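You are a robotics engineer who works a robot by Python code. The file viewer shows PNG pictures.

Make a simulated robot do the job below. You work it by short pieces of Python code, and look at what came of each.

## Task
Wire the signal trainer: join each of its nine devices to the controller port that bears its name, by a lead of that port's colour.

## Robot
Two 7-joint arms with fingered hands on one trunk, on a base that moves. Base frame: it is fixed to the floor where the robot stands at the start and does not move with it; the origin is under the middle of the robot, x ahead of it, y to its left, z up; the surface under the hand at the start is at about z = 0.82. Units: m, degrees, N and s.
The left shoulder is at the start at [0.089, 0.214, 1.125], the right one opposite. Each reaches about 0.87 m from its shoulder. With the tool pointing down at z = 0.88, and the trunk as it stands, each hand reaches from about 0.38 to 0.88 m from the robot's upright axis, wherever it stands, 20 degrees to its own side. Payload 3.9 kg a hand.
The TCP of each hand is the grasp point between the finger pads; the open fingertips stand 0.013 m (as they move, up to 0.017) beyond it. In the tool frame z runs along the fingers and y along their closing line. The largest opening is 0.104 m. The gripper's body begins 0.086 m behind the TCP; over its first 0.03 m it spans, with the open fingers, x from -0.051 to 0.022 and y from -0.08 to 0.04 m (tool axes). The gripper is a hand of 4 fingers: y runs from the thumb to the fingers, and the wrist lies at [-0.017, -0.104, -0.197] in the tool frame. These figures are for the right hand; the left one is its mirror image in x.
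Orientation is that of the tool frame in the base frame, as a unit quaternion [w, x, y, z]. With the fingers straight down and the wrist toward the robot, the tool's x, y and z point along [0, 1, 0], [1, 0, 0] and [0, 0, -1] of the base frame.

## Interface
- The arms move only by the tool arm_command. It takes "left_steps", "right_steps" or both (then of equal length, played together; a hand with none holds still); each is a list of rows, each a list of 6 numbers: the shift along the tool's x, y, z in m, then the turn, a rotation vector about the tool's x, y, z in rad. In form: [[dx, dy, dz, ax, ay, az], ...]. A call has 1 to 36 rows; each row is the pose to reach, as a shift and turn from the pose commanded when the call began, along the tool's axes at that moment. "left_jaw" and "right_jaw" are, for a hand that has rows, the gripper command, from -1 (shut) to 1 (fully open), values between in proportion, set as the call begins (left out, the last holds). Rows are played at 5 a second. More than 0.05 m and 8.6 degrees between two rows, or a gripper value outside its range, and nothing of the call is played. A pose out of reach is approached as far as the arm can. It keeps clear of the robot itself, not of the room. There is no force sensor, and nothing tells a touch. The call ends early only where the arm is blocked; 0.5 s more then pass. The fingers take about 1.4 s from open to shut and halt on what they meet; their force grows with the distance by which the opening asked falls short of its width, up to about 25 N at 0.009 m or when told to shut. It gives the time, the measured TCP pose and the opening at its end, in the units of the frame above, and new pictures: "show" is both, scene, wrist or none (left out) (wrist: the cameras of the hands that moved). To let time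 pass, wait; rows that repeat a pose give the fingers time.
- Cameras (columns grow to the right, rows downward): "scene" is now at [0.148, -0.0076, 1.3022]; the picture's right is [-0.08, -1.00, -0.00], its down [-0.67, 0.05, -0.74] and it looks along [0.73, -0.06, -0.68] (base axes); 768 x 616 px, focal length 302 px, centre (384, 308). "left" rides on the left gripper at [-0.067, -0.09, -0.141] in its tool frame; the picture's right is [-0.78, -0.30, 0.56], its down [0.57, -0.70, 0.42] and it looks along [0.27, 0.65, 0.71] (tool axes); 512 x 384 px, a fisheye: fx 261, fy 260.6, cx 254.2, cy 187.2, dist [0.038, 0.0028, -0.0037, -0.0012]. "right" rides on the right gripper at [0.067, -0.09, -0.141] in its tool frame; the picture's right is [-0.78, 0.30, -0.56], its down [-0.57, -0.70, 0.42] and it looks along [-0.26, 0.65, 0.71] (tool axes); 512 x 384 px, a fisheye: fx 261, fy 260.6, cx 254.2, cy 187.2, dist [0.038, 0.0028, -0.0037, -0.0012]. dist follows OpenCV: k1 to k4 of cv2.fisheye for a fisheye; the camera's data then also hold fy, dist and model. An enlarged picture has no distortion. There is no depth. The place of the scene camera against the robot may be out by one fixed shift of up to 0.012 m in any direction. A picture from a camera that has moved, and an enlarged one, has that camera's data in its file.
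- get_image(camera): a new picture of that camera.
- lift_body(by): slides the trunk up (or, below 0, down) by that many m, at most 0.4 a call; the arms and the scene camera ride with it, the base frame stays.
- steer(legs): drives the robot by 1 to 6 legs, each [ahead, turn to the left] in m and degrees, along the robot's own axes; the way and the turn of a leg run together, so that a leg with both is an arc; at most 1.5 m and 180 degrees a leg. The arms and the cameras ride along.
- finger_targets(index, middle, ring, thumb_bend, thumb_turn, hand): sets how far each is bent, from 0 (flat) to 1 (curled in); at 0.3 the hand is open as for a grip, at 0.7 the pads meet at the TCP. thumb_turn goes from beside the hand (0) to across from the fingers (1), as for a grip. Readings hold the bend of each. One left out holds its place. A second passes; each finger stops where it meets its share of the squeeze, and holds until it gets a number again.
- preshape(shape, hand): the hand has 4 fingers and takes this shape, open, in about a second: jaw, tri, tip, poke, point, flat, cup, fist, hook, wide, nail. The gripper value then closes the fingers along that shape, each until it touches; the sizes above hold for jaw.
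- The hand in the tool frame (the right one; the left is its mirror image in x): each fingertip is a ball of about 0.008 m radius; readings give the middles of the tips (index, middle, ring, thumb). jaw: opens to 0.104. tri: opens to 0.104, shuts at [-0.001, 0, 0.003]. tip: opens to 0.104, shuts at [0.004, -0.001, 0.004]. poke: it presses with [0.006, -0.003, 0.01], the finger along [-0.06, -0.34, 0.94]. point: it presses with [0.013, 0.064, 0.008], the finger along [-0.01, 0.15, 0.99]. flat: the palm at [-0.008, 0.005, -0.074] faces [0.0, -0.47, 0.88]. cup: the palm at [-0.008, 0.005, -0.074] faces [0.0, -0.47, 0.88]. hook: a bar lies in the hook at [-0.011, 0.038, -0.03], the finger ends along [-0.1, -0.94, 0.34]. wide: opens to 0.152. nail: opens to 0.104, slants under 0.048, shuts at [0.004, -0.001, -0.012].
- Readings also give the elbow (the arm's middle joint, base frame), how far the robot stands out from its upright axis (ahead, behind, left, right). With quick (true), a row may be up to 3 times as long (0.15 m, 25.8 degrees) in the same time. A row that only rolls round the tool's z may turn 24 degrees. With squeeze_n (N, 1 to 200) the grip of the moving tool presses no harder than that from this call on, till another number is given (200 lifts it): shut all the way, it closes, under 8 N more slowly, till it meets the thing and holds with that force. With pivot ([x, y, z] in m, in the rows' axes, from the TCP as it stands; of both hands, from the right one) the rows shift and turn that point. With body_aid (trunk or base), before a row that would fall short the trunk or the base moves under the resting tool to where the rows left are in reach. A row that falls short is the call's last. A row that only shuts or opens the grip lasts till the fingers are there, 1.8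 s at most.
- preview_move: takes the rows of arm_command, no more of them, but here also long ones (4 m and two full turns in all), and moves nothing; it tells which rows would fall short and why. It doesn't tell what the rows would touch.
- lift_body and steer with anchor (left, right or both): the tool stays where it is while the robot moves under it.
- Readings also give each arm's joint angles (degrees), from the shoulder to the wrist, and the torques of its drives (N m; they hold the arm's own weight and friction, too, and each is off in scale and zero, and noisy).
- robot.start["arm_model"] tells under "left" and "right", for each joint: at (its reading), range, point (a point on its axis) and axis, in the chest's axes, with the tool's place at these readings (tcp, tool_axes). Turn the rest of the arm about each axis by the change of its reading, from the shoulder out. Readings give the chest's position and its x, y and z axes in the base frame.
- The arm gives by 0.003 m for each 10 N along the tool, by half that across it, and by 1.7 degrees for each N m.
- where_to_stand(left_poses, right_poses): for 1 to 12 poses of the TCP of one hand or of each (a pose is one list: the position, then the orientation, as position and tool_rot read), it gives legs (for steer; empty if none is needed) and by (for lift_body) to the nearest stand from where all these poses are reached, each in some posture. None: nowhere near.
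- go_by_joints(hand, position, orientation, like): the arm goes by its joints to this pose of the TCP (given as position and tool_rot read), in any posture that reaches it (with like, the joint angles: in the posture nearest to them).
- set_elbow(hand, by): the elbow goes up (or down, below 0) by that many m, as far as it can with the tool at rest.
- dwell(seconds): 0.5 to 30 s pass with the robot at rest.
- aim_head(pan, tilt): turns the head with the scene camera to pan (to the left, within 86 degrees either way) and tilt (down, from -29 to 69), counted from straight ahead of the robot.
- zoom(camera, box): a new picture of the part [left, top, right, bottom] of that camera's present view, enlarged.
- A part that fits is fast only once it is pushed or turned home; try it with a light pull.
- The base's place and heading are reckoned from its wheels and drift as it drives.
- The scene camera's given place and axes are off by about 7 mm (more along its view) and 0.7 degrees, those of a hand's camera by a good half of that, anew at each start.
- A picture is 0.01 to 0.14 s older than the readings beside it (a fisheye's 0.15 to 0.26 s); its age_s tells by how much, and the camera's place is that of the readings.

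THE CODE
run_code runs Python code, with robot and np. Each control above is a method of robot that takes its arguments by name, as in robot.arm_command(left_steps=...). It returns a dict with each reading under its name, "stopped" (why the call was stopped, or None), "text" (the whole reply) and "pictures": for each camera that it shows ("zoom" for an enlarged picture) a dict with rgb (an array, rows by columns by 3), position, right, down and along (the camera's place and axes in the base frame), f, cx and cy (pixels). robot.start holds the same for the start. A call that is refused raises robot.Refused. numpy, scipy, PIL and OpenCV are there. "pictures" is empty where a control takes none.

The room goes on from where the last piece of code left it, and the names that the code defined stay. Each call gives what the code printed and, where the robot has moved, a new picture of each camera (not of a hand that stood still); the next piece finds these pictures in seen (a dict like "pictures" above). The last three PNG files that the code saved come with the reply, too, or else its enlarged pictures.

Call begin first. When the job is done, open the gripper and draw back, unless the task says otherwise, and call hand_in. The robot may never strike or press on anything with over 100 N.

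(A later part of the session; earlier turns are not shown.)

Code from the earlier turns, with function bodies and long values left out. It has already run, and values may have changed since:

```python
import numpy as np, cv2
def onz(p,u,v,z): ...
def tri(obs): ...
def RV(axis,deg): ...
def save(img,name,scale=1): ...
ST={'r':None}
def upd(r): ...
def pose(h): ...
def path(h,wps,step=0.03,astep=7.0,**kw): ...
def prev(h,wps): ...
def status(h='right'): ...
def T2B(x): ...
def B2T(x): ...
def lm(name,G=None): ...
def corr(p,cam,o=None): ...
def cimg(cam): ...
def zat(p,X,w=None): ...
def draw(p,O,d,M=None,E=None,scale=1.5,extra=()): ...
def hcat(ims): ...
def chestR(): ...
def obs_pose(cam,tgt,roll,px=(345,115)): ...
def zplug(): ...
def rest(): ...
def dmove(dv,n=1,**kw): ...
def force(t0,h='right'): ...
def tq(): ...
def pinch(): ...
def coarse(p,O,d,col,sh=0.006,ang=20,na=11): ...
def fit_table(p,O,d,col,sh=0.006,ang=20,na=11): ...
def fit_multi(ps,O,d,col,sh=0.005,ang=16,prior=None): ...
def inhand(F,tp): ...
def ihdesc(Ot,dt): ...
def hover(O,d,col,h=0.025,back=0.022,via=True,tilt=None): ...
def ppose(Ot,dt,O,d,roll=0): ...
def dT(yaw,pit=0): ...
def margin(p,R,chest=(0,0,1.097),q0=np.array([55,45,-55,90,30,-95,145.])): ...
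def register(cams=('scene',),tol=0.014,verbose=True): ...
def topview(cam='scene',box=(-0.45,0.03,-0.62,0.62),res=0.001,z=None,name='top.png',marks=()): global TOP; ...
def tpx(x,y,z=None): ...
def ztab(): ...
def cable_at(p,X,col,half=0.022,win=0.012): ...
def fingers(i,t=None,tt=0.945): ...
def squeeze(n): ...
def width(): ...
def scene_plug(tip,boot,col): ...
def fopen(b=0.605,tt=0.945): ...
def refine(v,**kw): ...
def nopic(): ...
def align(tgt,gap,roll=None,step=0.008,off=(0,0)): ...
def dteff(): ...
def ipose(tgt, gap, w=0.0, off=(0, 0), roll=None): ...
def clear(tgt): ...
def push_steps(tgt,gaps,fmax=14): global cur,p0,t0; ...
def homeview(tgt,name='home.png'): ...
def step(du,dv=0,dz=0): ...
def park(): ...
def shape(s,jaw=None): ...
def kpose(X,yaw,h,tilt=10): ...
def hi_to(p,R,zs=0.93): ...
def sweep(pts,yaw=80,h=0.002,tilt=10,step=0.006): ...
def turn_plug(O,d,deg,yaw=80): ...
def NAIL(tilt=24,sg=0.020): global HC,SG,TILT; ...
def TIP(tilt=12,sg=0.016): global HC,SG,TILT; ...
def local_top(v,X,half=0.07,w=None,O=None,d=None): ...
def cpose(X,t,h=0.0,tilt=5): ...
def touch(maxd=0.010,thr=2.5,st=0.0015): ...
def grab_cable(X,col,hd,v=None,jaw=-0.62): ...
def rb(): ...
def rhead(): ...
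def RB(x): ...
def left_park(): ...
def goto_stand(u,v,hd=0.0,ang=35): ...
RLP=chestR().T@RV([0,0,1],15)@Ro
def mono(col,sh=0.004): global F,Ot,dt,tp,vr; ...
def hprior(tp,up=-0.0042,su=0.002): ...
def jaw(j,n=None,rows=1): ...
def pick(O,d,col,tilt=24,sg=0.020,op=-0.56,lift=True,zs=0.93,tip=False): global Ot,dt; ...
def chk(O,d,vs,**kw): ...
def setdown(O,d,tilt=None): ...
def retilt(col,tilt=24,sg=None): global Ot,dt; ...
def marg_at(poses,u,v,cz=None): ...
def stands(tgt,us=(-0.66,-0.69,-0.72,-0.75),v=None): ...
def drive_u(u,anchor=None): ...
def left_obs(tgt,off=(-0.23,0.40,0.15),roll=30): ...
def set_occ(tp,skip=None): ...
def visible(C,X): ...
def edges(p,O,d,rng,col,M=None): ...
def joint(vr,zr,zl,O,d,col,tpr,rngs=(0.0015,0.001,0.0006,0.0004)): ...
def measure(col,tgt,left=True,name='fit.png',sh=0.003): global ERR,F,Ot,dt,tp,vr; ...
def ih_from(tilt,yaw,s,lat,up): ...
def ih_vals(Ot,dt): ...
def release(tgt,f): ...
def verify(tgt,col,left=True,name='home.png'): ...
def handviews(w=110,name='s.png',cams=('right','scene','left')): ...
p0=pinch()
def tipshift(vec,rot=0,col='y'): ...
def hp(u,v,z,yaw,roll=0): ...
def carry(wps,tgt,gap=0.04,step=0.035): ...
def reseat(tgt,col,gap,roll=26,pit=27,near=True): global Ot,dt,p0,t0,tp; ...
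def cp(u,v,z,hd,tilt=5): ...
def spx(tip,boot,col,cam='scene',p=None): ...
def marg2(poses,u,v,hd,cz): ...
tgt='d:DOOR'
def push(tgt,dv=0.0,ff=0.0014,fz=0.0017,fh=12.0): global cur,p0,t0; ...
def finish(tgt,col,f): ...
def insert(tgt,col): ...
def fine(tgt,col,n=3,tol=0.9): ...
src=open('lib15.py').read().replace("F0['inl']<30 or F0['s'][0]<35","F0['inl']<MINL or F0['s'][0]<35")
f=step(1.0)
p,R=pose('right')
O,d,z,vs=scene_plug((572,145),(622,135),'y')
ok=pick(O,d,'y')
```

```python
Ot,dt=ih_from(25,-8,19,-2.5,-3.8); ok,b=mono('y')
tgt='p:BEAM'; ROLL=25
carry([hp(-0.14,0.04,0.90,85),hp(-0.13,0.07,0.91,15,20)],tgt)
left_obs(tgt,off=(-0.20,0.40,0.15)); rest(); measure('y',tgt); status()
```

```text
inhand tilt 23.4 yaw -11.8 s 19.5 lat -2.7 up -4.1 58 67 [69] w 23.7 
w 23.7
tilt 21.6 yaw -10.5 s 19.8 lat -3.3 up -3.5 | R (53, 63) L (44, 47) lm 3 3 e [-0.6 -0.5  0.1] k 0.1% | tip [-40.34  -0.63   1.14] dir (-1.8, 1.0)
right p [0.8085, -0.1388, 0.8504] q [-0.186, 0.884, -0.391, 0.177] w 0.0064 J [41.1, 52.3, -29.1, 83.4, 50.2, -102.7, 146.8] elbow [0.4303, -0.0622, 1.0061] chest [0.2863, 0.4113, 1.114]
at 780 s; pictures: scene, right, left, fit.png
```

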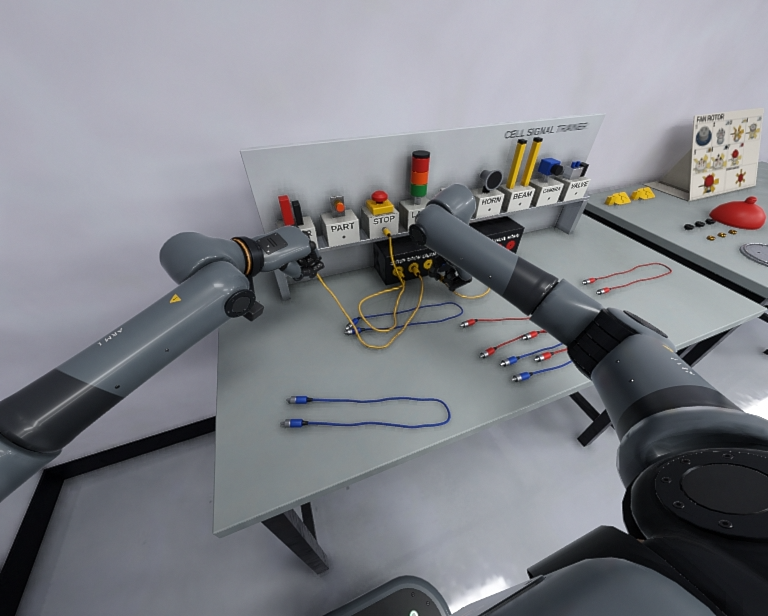

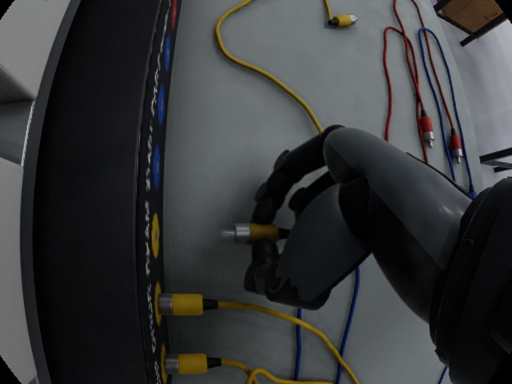

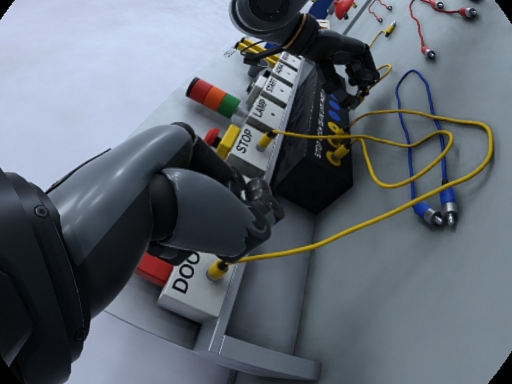

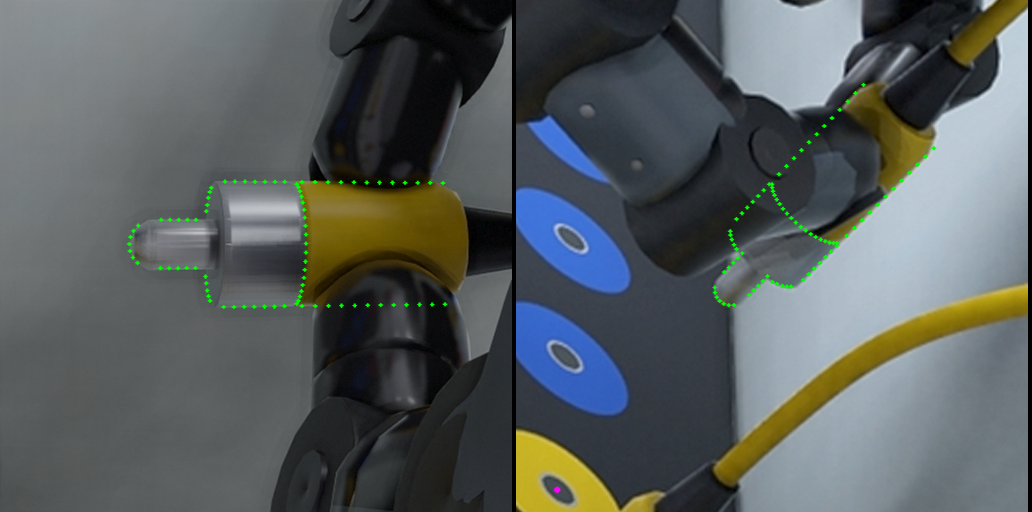

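```python
clear(tgt); p,R=pose('left'); print('left tcp',B2T(p),'tips',[B2T(p+R@np.array(t)).round(3) for t in ST['r']['left_fingertips']])
import itertools
box=np.array(list(itertools.product((-0.029,0.051),(-0.052,0.042),(-0.129,-0.01)))); P=np.array([B2T(p+R@b) for b in box]); print(P.min(0),P.max(0),B2T(p+R@np.array([0.017,-0.104,-0.197])))
for roll in (30,0,-30,-60):
    pp,RR=obs_pose(T2B(lm(tgt)+np.array((-0.2,0.4,0.15))),T2B(lm(tgt)+[-0.02,0,0]),roll); P=np.array([B2T(pp+RR@b) for b in box]); print(roll,P.min(0),P.max(0),prev('left',[(pp,RR)])[:30])
```

```text
cam at home [0.0255 0.0809 1.0253] ik (array([ 61.8706,  53.6477, -56.251 ,  63.9298,  66.7451, -89.6783, 143.8886]), np.float64(2.030226016768678e-05))
left tcp [-0.0541  0.3953  0.9647] tips [array([-0.091,  0.414,  1.005]), array([-0.076,  0.423,  1.01 ]), array([-0.063,  0.435,  1.02 ]), array([-0.077,  0.378,  0.979])]
[-0.1556  0.3505  0.9375] [-0.0078  0.501   1.1067] [-0.1634  0.5526  1.0798]
30 [-0.154   0.3508  0.9364] [-0.0058  0.5011  1.1056] every row is in reach
left fin
0 [-0.1457  0.3638  0.8973] [-0.0058  0.5259  1.0536] every row is in reach
left fin
-30 [-0.1625  0.3691  0.8494] [-0.0274  0.537   1.0117] every row is in reach
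left fin
-60 [-0.2     0.3653  0.8285] [-0.0644  0.5314  0.9682] every row is in reach
left fin
at 780 s; pictures: scene
```

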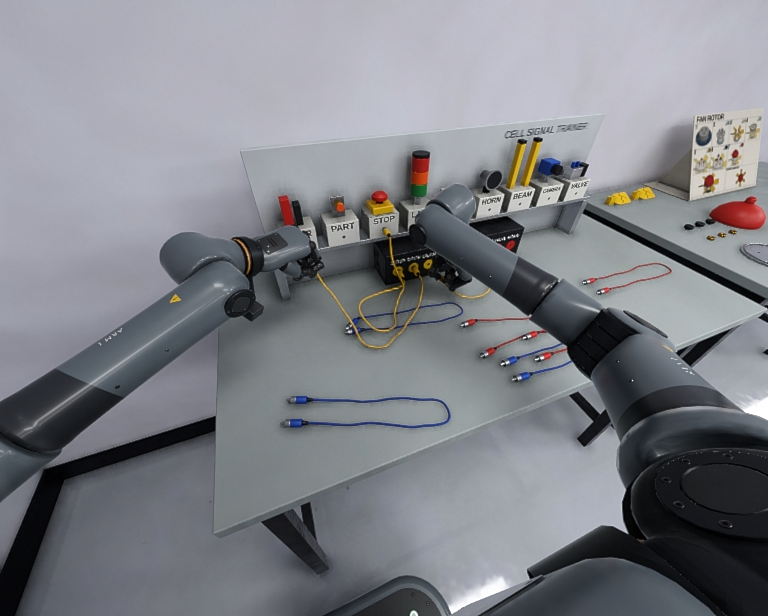

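```python
MINP=26; clear(tgt); print(fine(tgt,'y'))
```

```text
cam at home [0.0148 0.0819 1.0279] ik (array([ 58.3337,  54.9833, -53.0944,  68.8914,  62.932 , -88.3534, 148.1612]), np.float64(2.2281782643729378e-05))
tilt 22.0 yaw -10.3 s 19.8 lat -3.3 up -3.5 | R (58, 66) L (39, 42) lm 0 2 e [ 0.4 -0.1  0.5] k 0.3% | tip [-4.16  0.32  0.81] dir (-1.7, 3.6)
True
at 782 s; pictures: scene, right, fit.png
```

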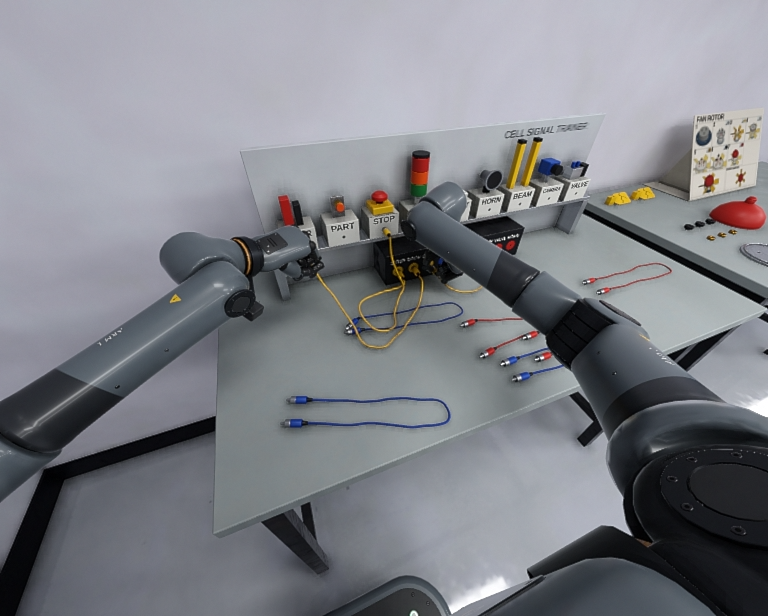

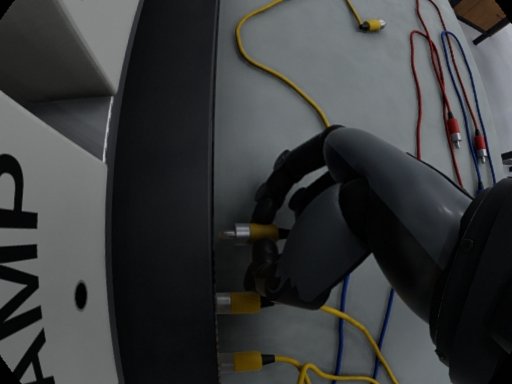

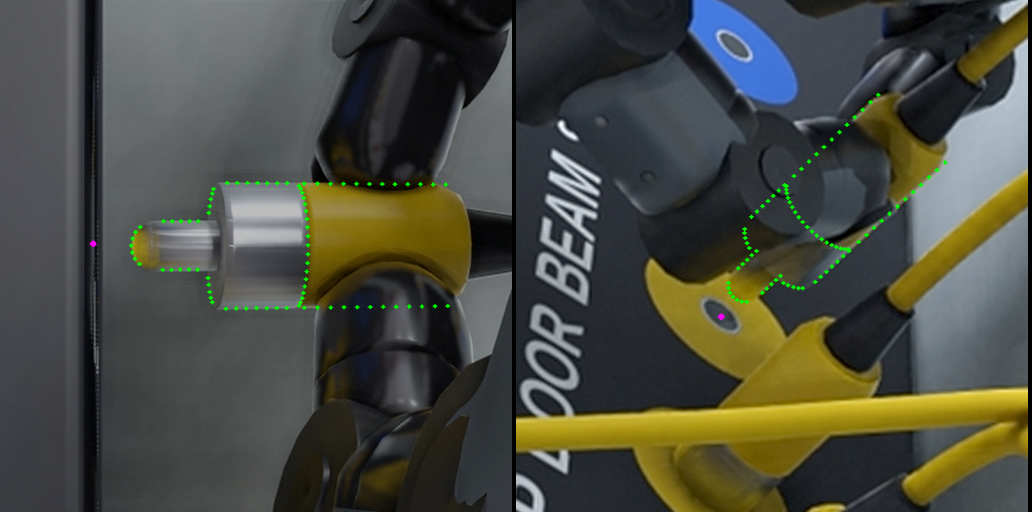

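```python
insert(tgt,'y')
```

```text
0.5:0.4(3,1,1) -1.5:-0.1(5,-1,0) -3.5:2.0(7,-0,0) -5.5:3.8(9,-2,1) -7.5:3.9(9,-1,1) -9.5:3.3(10,-2,2) -11.5:5.4(12,-3,2) -13.5:6.7(13,-2,1) -15.5:7.7(13,-2,2) -17.0:6.0(16,-2,2) -18.3:8.0(17,-2,2) -19.6:8.6(18,-1,3) -20.9:9.8(19,-1,2) -22.0:11.2(20,-1,2)
F [11.2  1.9  4.6]
NOT HOME
at 790 s; pictures: scene, right, home.png
```

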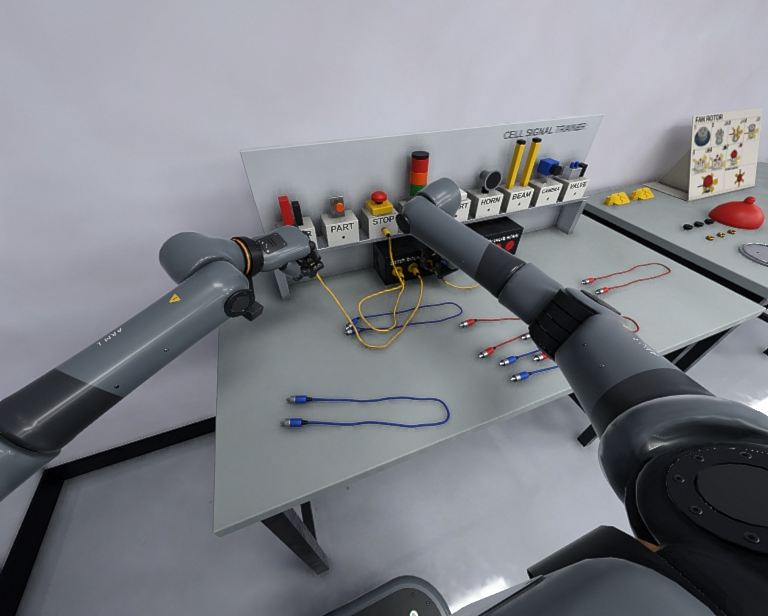

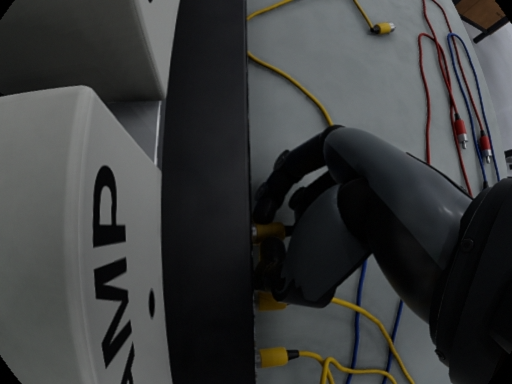

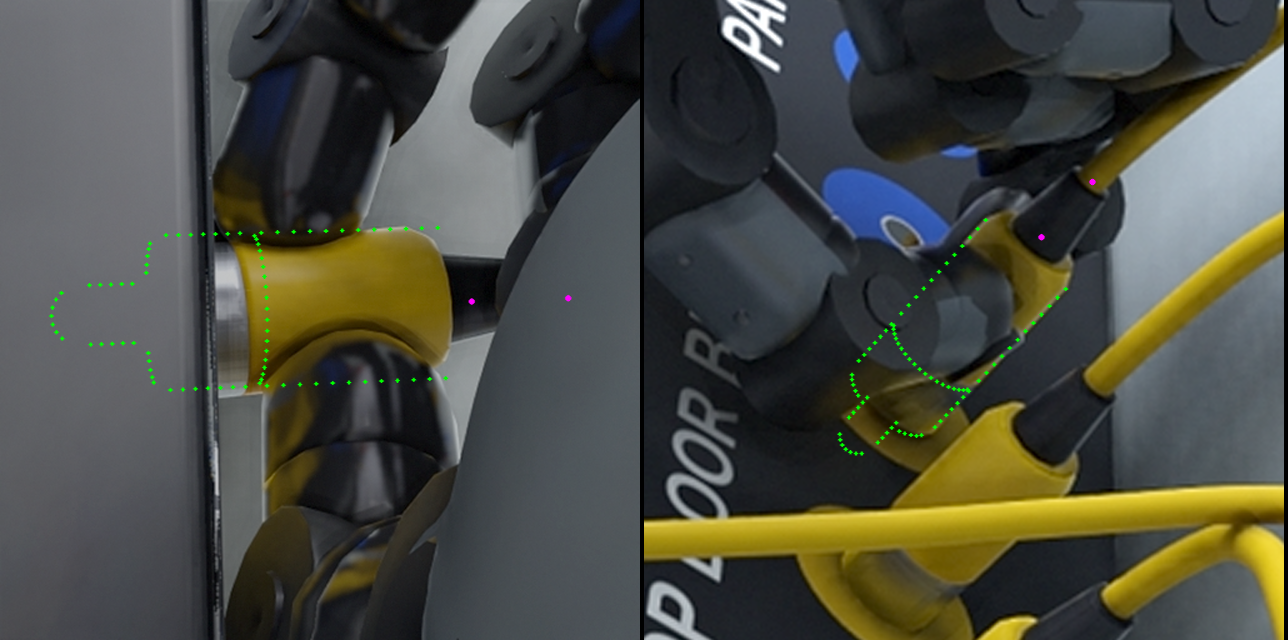

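```python
release(tgt,np.array([12,0,0])); verify(tgt,'y')
def insert(tgt,col):
    home,f=push(tgt)
    if home or f[0]>8:
        if (pinch()-p0)[0]>0.0165 and f[0]>9.5: home=True
        else: home,f=finish(tgt,col,f)
    if home: release(tgt,f); verify(tgt,col)
    else: print('NOT HOME'); homeview(tgt)
    return home
```

```text
eased [3.1 2.1 2.6]
VERIFY p:BEAM [-0.13 -0.13 -0.42] (1.7, 1.5) 104 114
at 795 s; pictures: scene, right, home.png
```

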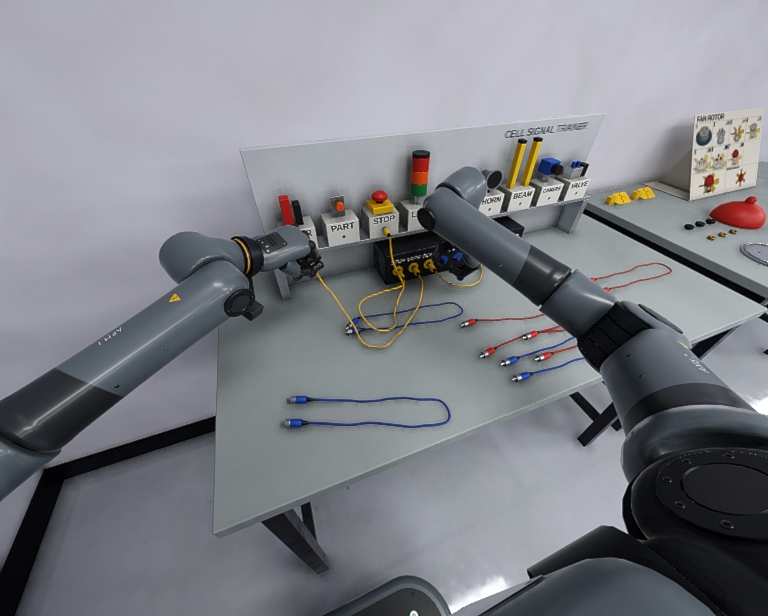

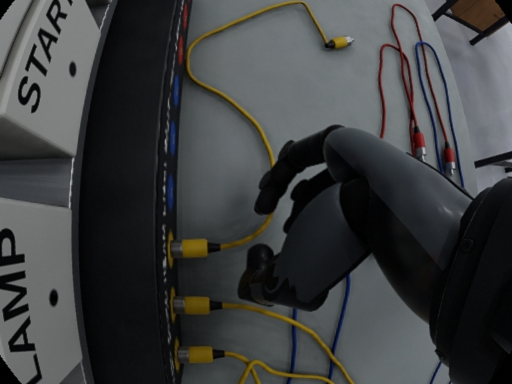

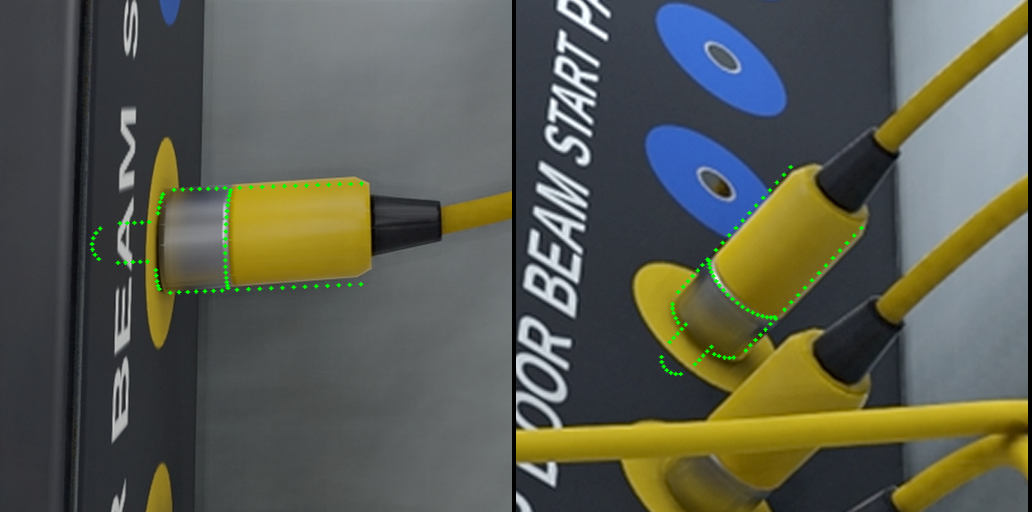

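```python
def left_park():
    p,R=pose('left'); wp=[]
    q=p.copy(); q[2]=max(q[2],1.05); wp.append((q-dT(0)*0.07,R)); wp.append((RB((0.44,0.40,1.12)),chestR()@RLP))
    return path('left',wp,step=0.04,astep=8)
dmove(-dT(0)*0.03+[0,0,0.04],3); left_park(); park(); topview(box=(-0.42,0.03,-0.45,0.55),res=0.0008)
```

```text
at 803 s; pictures: scene, right, left, top.png
```

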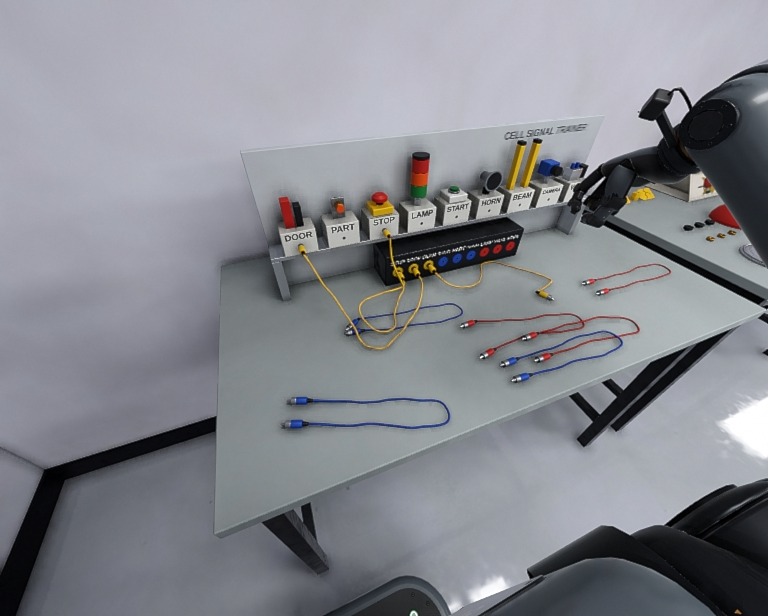

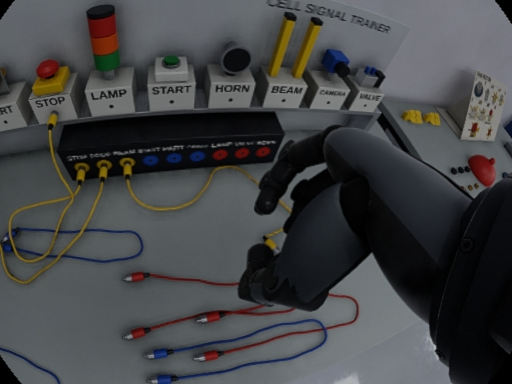

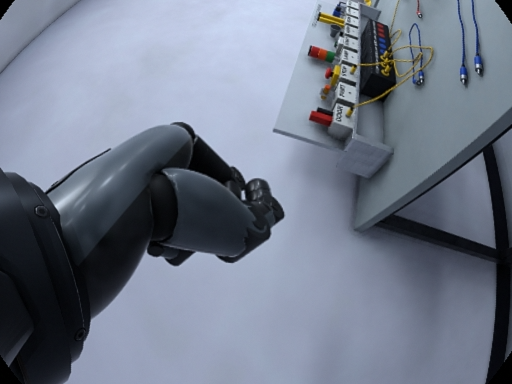

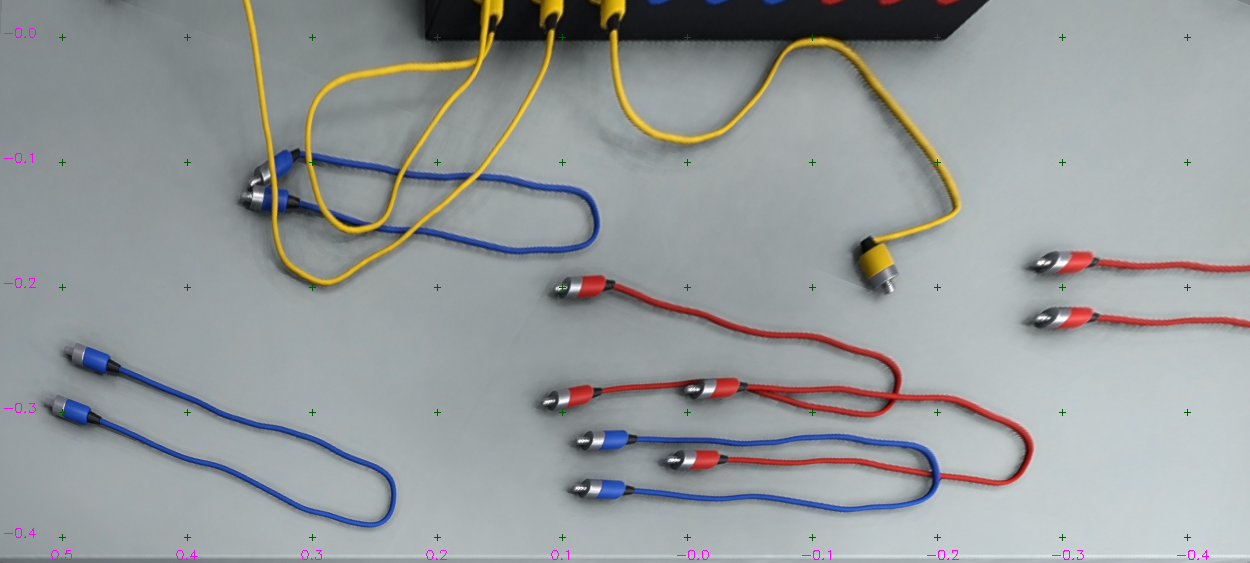

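```python
G1=T2B((-0.171,0.145,0.822)); NAIL()
print(prev('right',[cp(-0.171,0.145,0.93,85),cp(-0.171,0.145,0.822,85),cp(-0.14,0.0,0.86,90),cp(-0.13,-0.3,0.85,90)])[:300])
Xc,tc=grab_cable(G1,'b',85); rest(); dmove([0,0,0.012],2); rest()
path('right',[cp(-0.15,0.07,0.85,88),cp(-0.14,0.02,0.86,90)],step=0.012,astep=4); rest(); print(width())
ps=cimg('scene'); save(zat(ps,T2B((-0.15,0.15,0.83)),190)['rgb'],'a.png')
```

```text
right hand would fall short: row 8 (row 8: the arm is stretched; short by 0.092 m and 0.0 degrees; no clear posture reaches the last pose from here; with body_aid the robot looks for a place from which the rows are in reach)
right fingertips at the last pose, as now bent (base frame): [[0.661, -0.49
cable [-0.1674  0.1444  0.821 ] (80.5, 0.0) {'d0': np.float64(1.2), 'w': np.float64(5.0), 'l': 24}
touch [-0.1669  0.1431  0.8282] [ 4.1 -0.6 -3.8]
shut 14.9 (array([ 0.0071,  0.0036, -0.0114]), array([ 0.0015, -0.0101, -0.0128]))
14.9
at 817 s; pictures: scene, right, a.png
```

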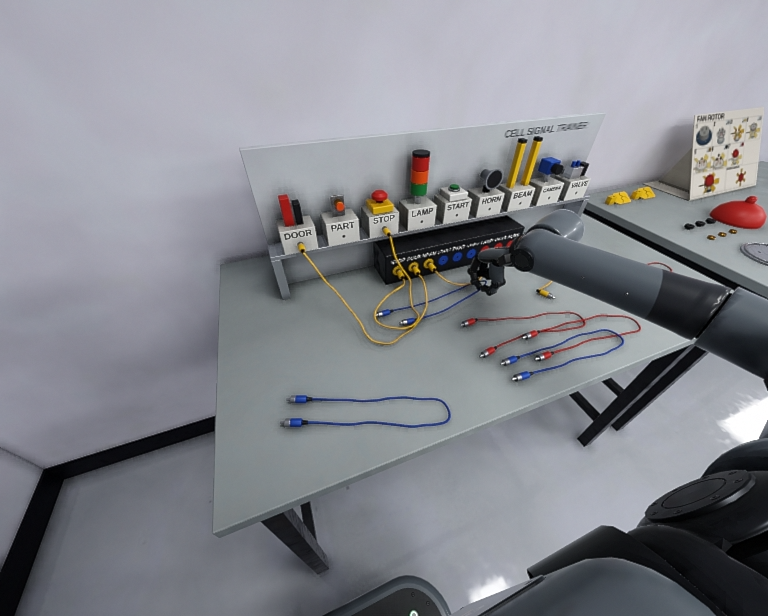

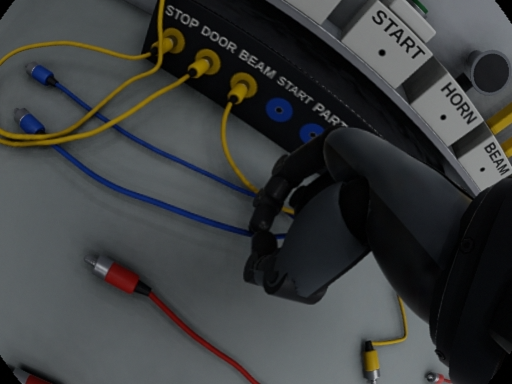

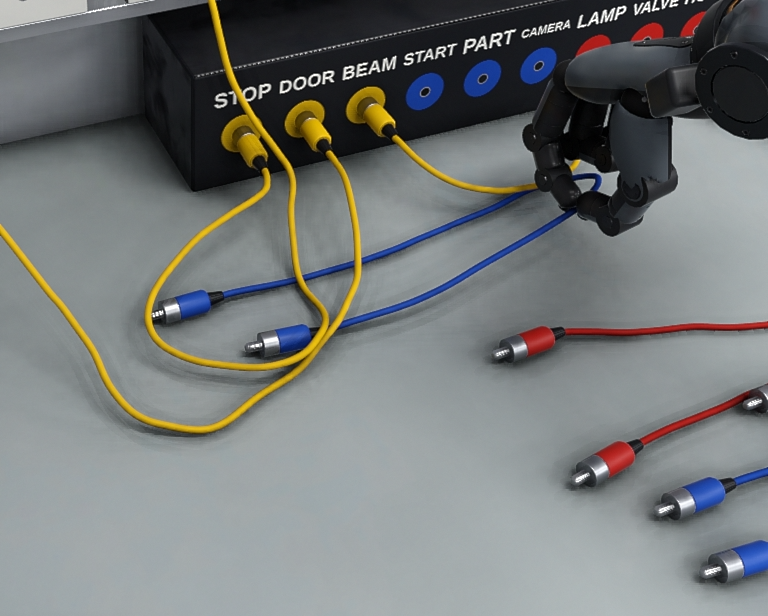

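```python
path('right',[cp(-0.14,-0.05,0.865,88)],step=0.01,astep=4); rest(); print(width())
ps=cimg('scene'); save(zat(ps,T2B((-0.15,0.12,0.83)),190)['rgb'],'a.png')
```

```text
14.9
at 820 s; pictures: scene, right, a.png
```

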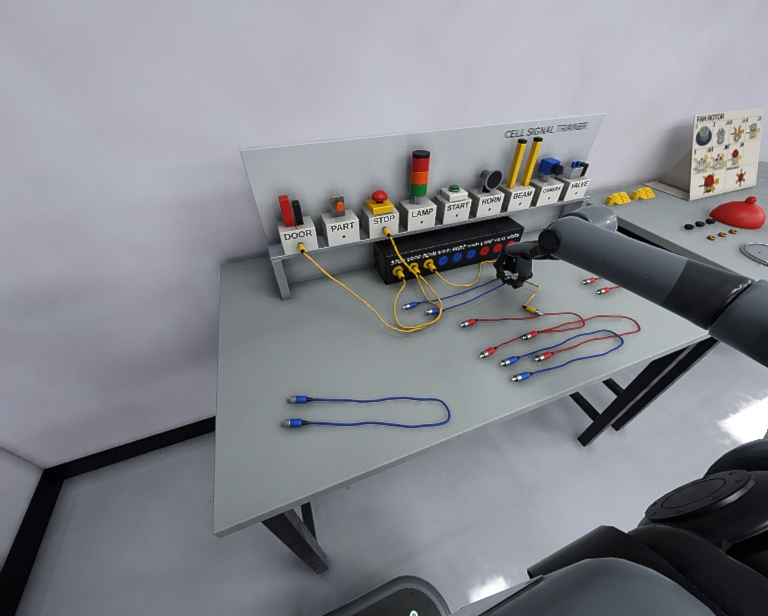

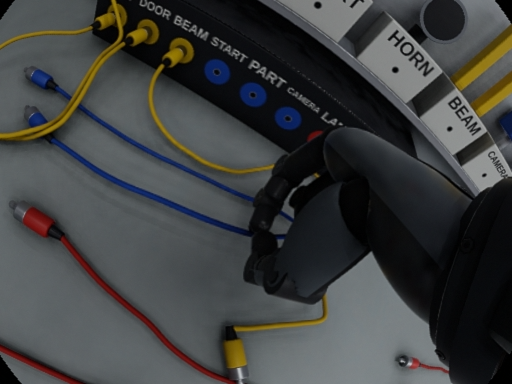

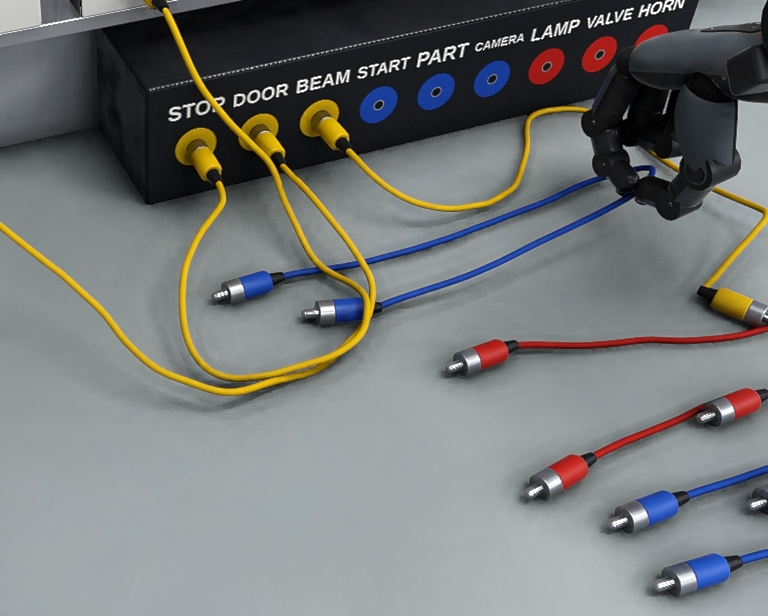

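```python
path('right',[cp(-0.14,-0.035,0.93,88),cp(-0.14,-0.01,0.99,88)],step=0.01,astep=4); rest(); print(width())
ps=cimg('scene'); save(zat(ps,T2B((-0.15,0.12,0.87)),190)['rgb'],'a.png')
```

```text
14.9
at 823 s; pictures: scene, right, a.png
```

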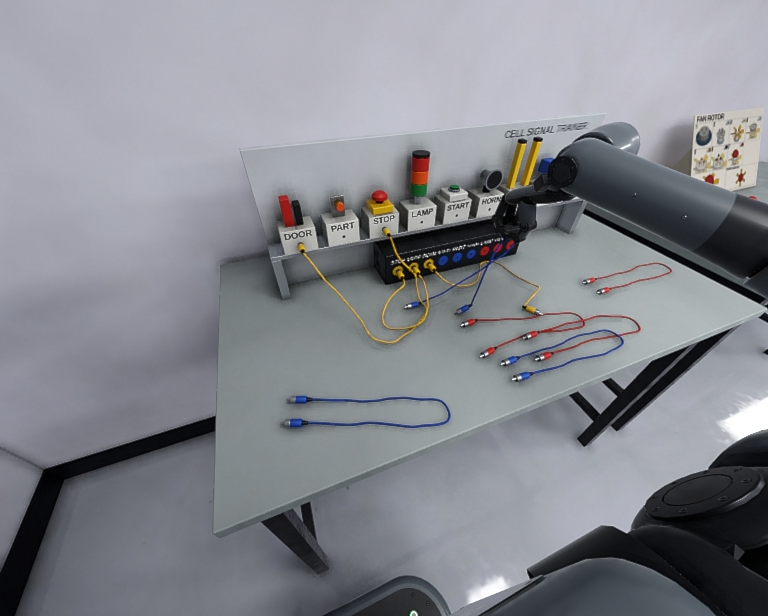

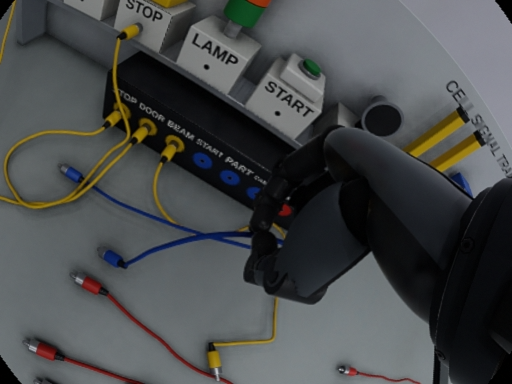

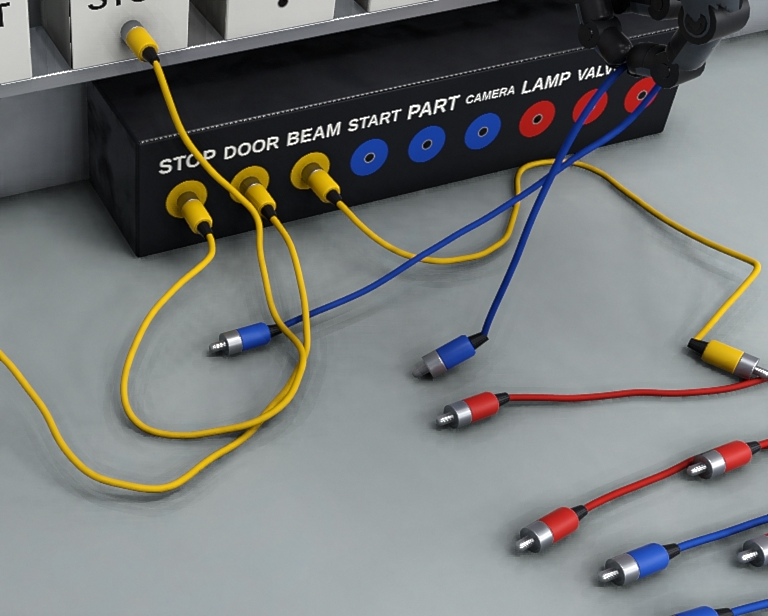

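```python
path('right',[cp(-0.16,-0.02,1.05,88)],step=0.012,astep=4); upd(robot.lift_body(by=0.09)); rest(); print(width(),pinch())
ps=cimg('scene'); save(zat(ps,T2B((-0.15,0.10,0.90)),190)['rgb'],'a.png')
```

```text
14.9 [-0.1596 -0.0205  1.1467]
at 828 s; pictures: scene, right, left, a.png
```

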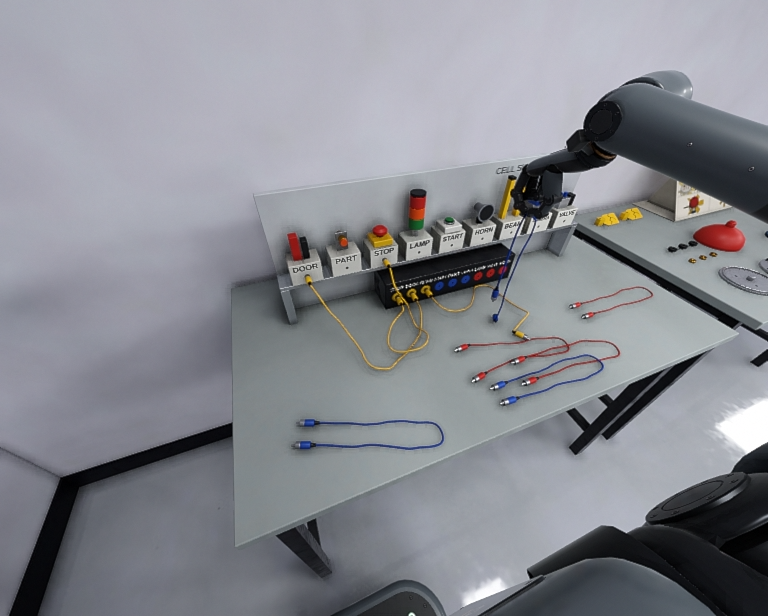

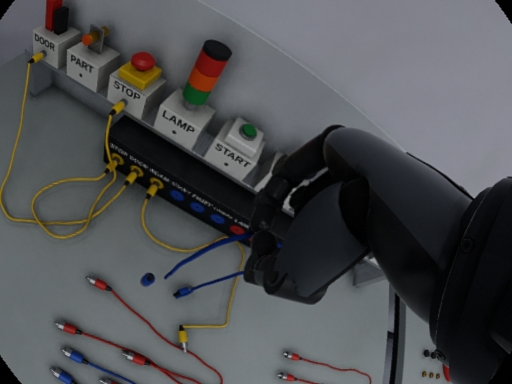

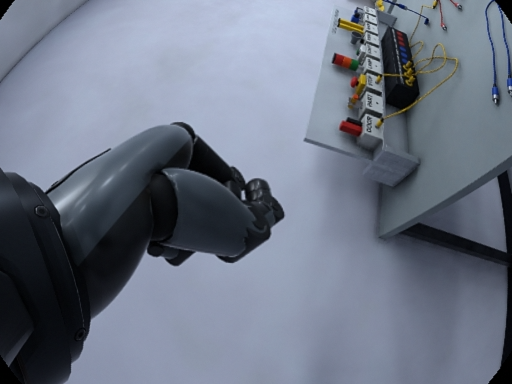

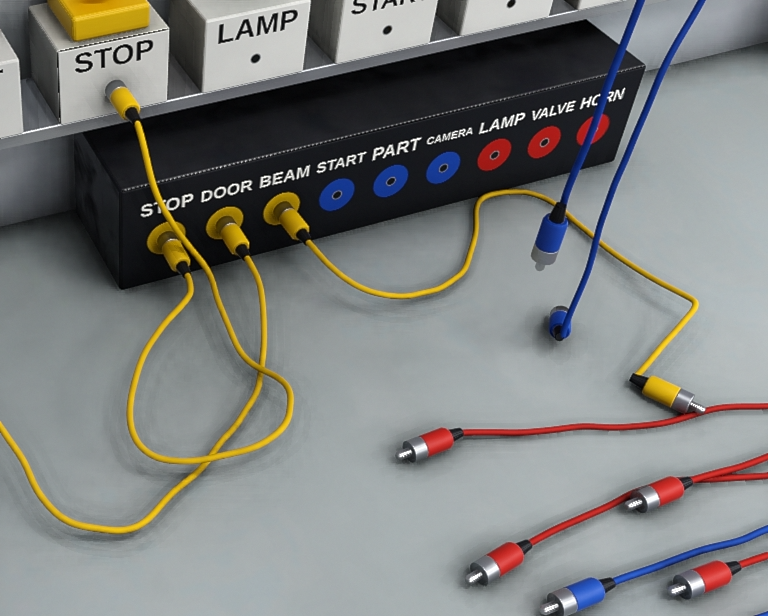

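```python
upd(robot.lift_body(by=0.10)); W=[cp(-0.24,0.1,1.24,80),cp(-0.24,0.40,1.24,72),cp(-0.17,0.55,1.23,70)]
print(prev('right',W)[:200]); print(B2T(pose('left')[0]))
path('right',W,step=0.018,astep=4); upd(robot.dwell(seconds=3)); print(width(),pinch())
```

```text
every row is in reach
right fingertips at the last pose, as now bent (base frame): [[0.845, 0.331, 1.237], [0.827, 0.317, 1.279], [0.814, 0.302, 1.285], [0.83, 0.334, 1.238]]
[-0.2841  0.8761  1.3084]
14.9 [-0.1662  0.549   1.238 ]
at 844 s; pictures: scene, right, left
```

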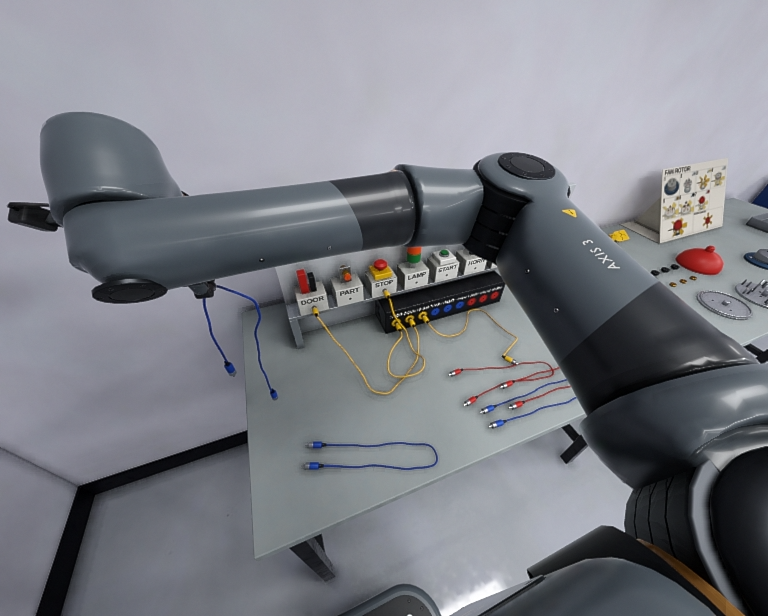

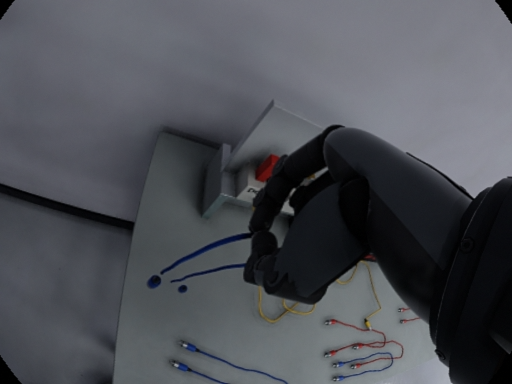

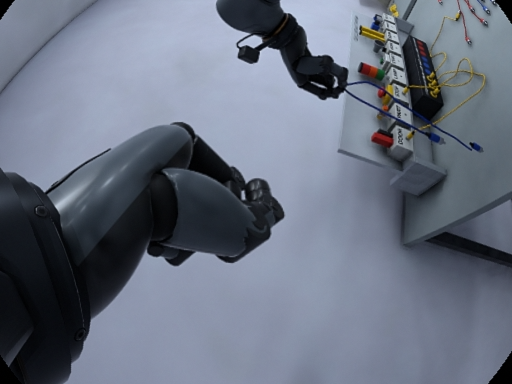

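```python
ps=corr(seen['scene'],'scene'); pl=corr(seen['left'],'left')
for a,b in (((274,395),(476,148)),((231,369),(438,138))):
    X,e=tri([(ps,*a),(pl,*b)]); print(B2T(X),e)
```

```text
[-0.1508  0.5371  0.904 ] [0.0012 0.0012]
[-0.1656  0.5836  1.0367] [0.0024 0.0024]
at 844 s; pictures: none, as the robot has not moved
```

```python
W=[cp(-0.127,0.575,1.20,70),cp(-0.127,0.575,1.172,70),cp(-0.15,0.51,1.135,70),cp(-0.232,0.40,1.04,72),cp(-0.252,0.335,1.0,74),cp(-0.275,0.25,0.91,75),cp(-0.283,0.215,0.845,75)]
print(prev('right',W)[:200])
path('right',W[:1],step=0.012); upd(robot.dwell(seconds=1.5)); path('right',W[1:],step=0.014,astep=4); upd(robot.dwell(seconds=1)); print(width(),pinch())
```

```text
every row is in reach
right fingertips at the last pose, as now bent (base frame): [[0.642, 0.04, 0.852], [0.626, 0.025, 0.894], [0.614, 0.009, 0.899], [0.628, 0.042, 0.853]]
14.9 [-0.2819  0.2128  0.8519]
at 860 s; pictures: scene, right
```

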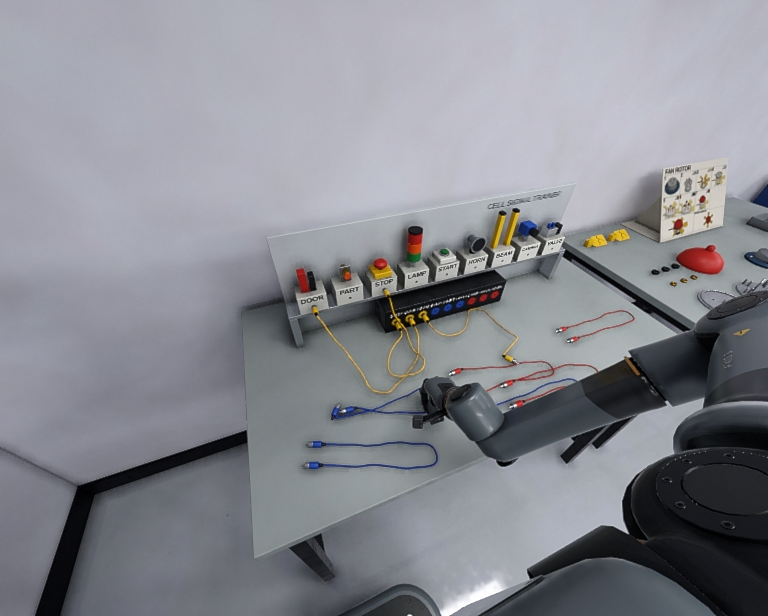

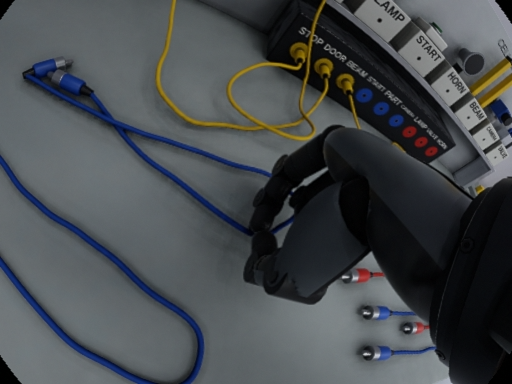

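```python
pr=cimg('right'); a=zat(pr,T2B((-0.215,0.41,0.826)),130); ps=cimg('scene'); b=zat(ps,T2B((-0.24,0.33,0.826)),140); save(hcat([draw(a,None,None,scale=1.1),draw(b,None,None,scale=1)]),'a.png')
for q in ((27,74),(72,62),(52,76),(92,92)): print(B2T(onz(pr,*q,zplug())))
```

```text
[-0.2104  0.4275  0.826 ]
[-0.1774  0.4011  0.826 ]
[-0.2026  0.4057  0.826 ]
[-0.2034  0.3647  0.826 ]
at 860 s; pictures: a.png
```

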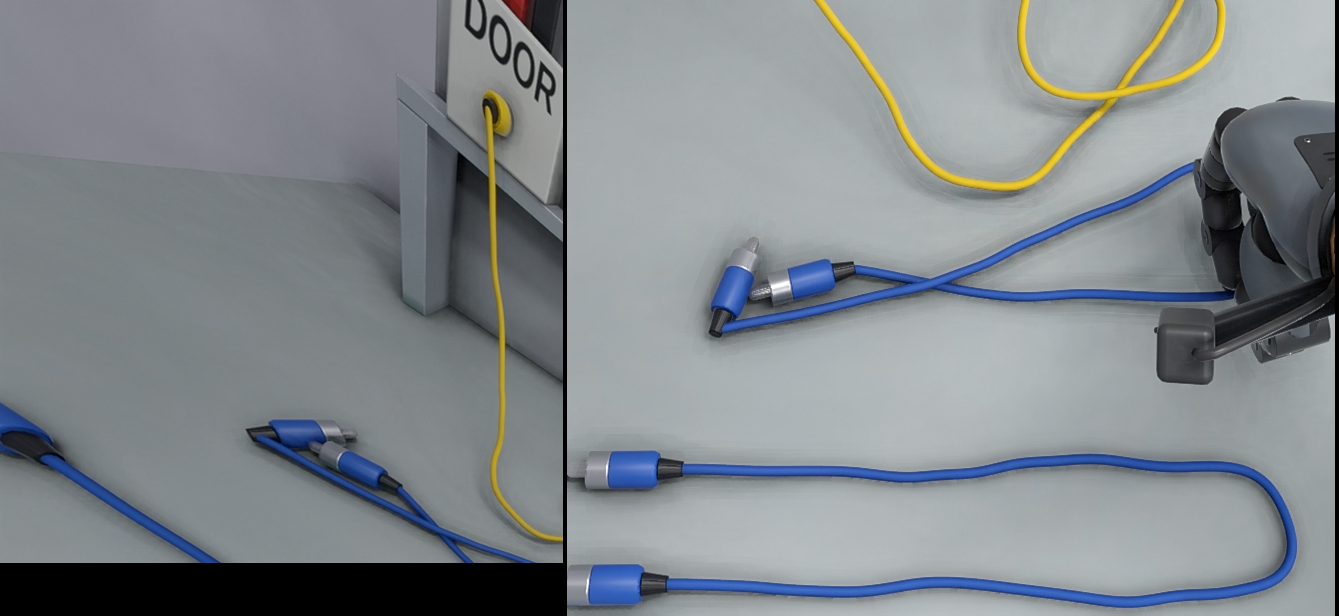

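```python
path('right',[cp(-0.26,0.29,0.97,75),cp(-0.23,0.38,1.08,72),cp(-0.19,0.44,1.21,70),cp(-0.135,0.575,1.21,70)],step=0.018,astep=4); upd(robot.dwell(seconds=4))
ps=cimg('scene'); pl=cimg('left')
path('right',[cp(-0.135,0.575,1.178,70)],step=0.01)
path('right',[cp(-0.165,0.47,1.162,70),cp(-0.185,0.415,1.135,70)],step=0.02,astep=4); rest()
ps2=cimg('scene'); save(hcat([zat(ps,T2B((-0.15,0.55,0.95)),200)['rgb'],zat(ps2,T2B((-0.16,0.48,0.9)),200)['rgb']]),'a.png')
```

```text
at 878 s; pictures: scene, right, a.png
```

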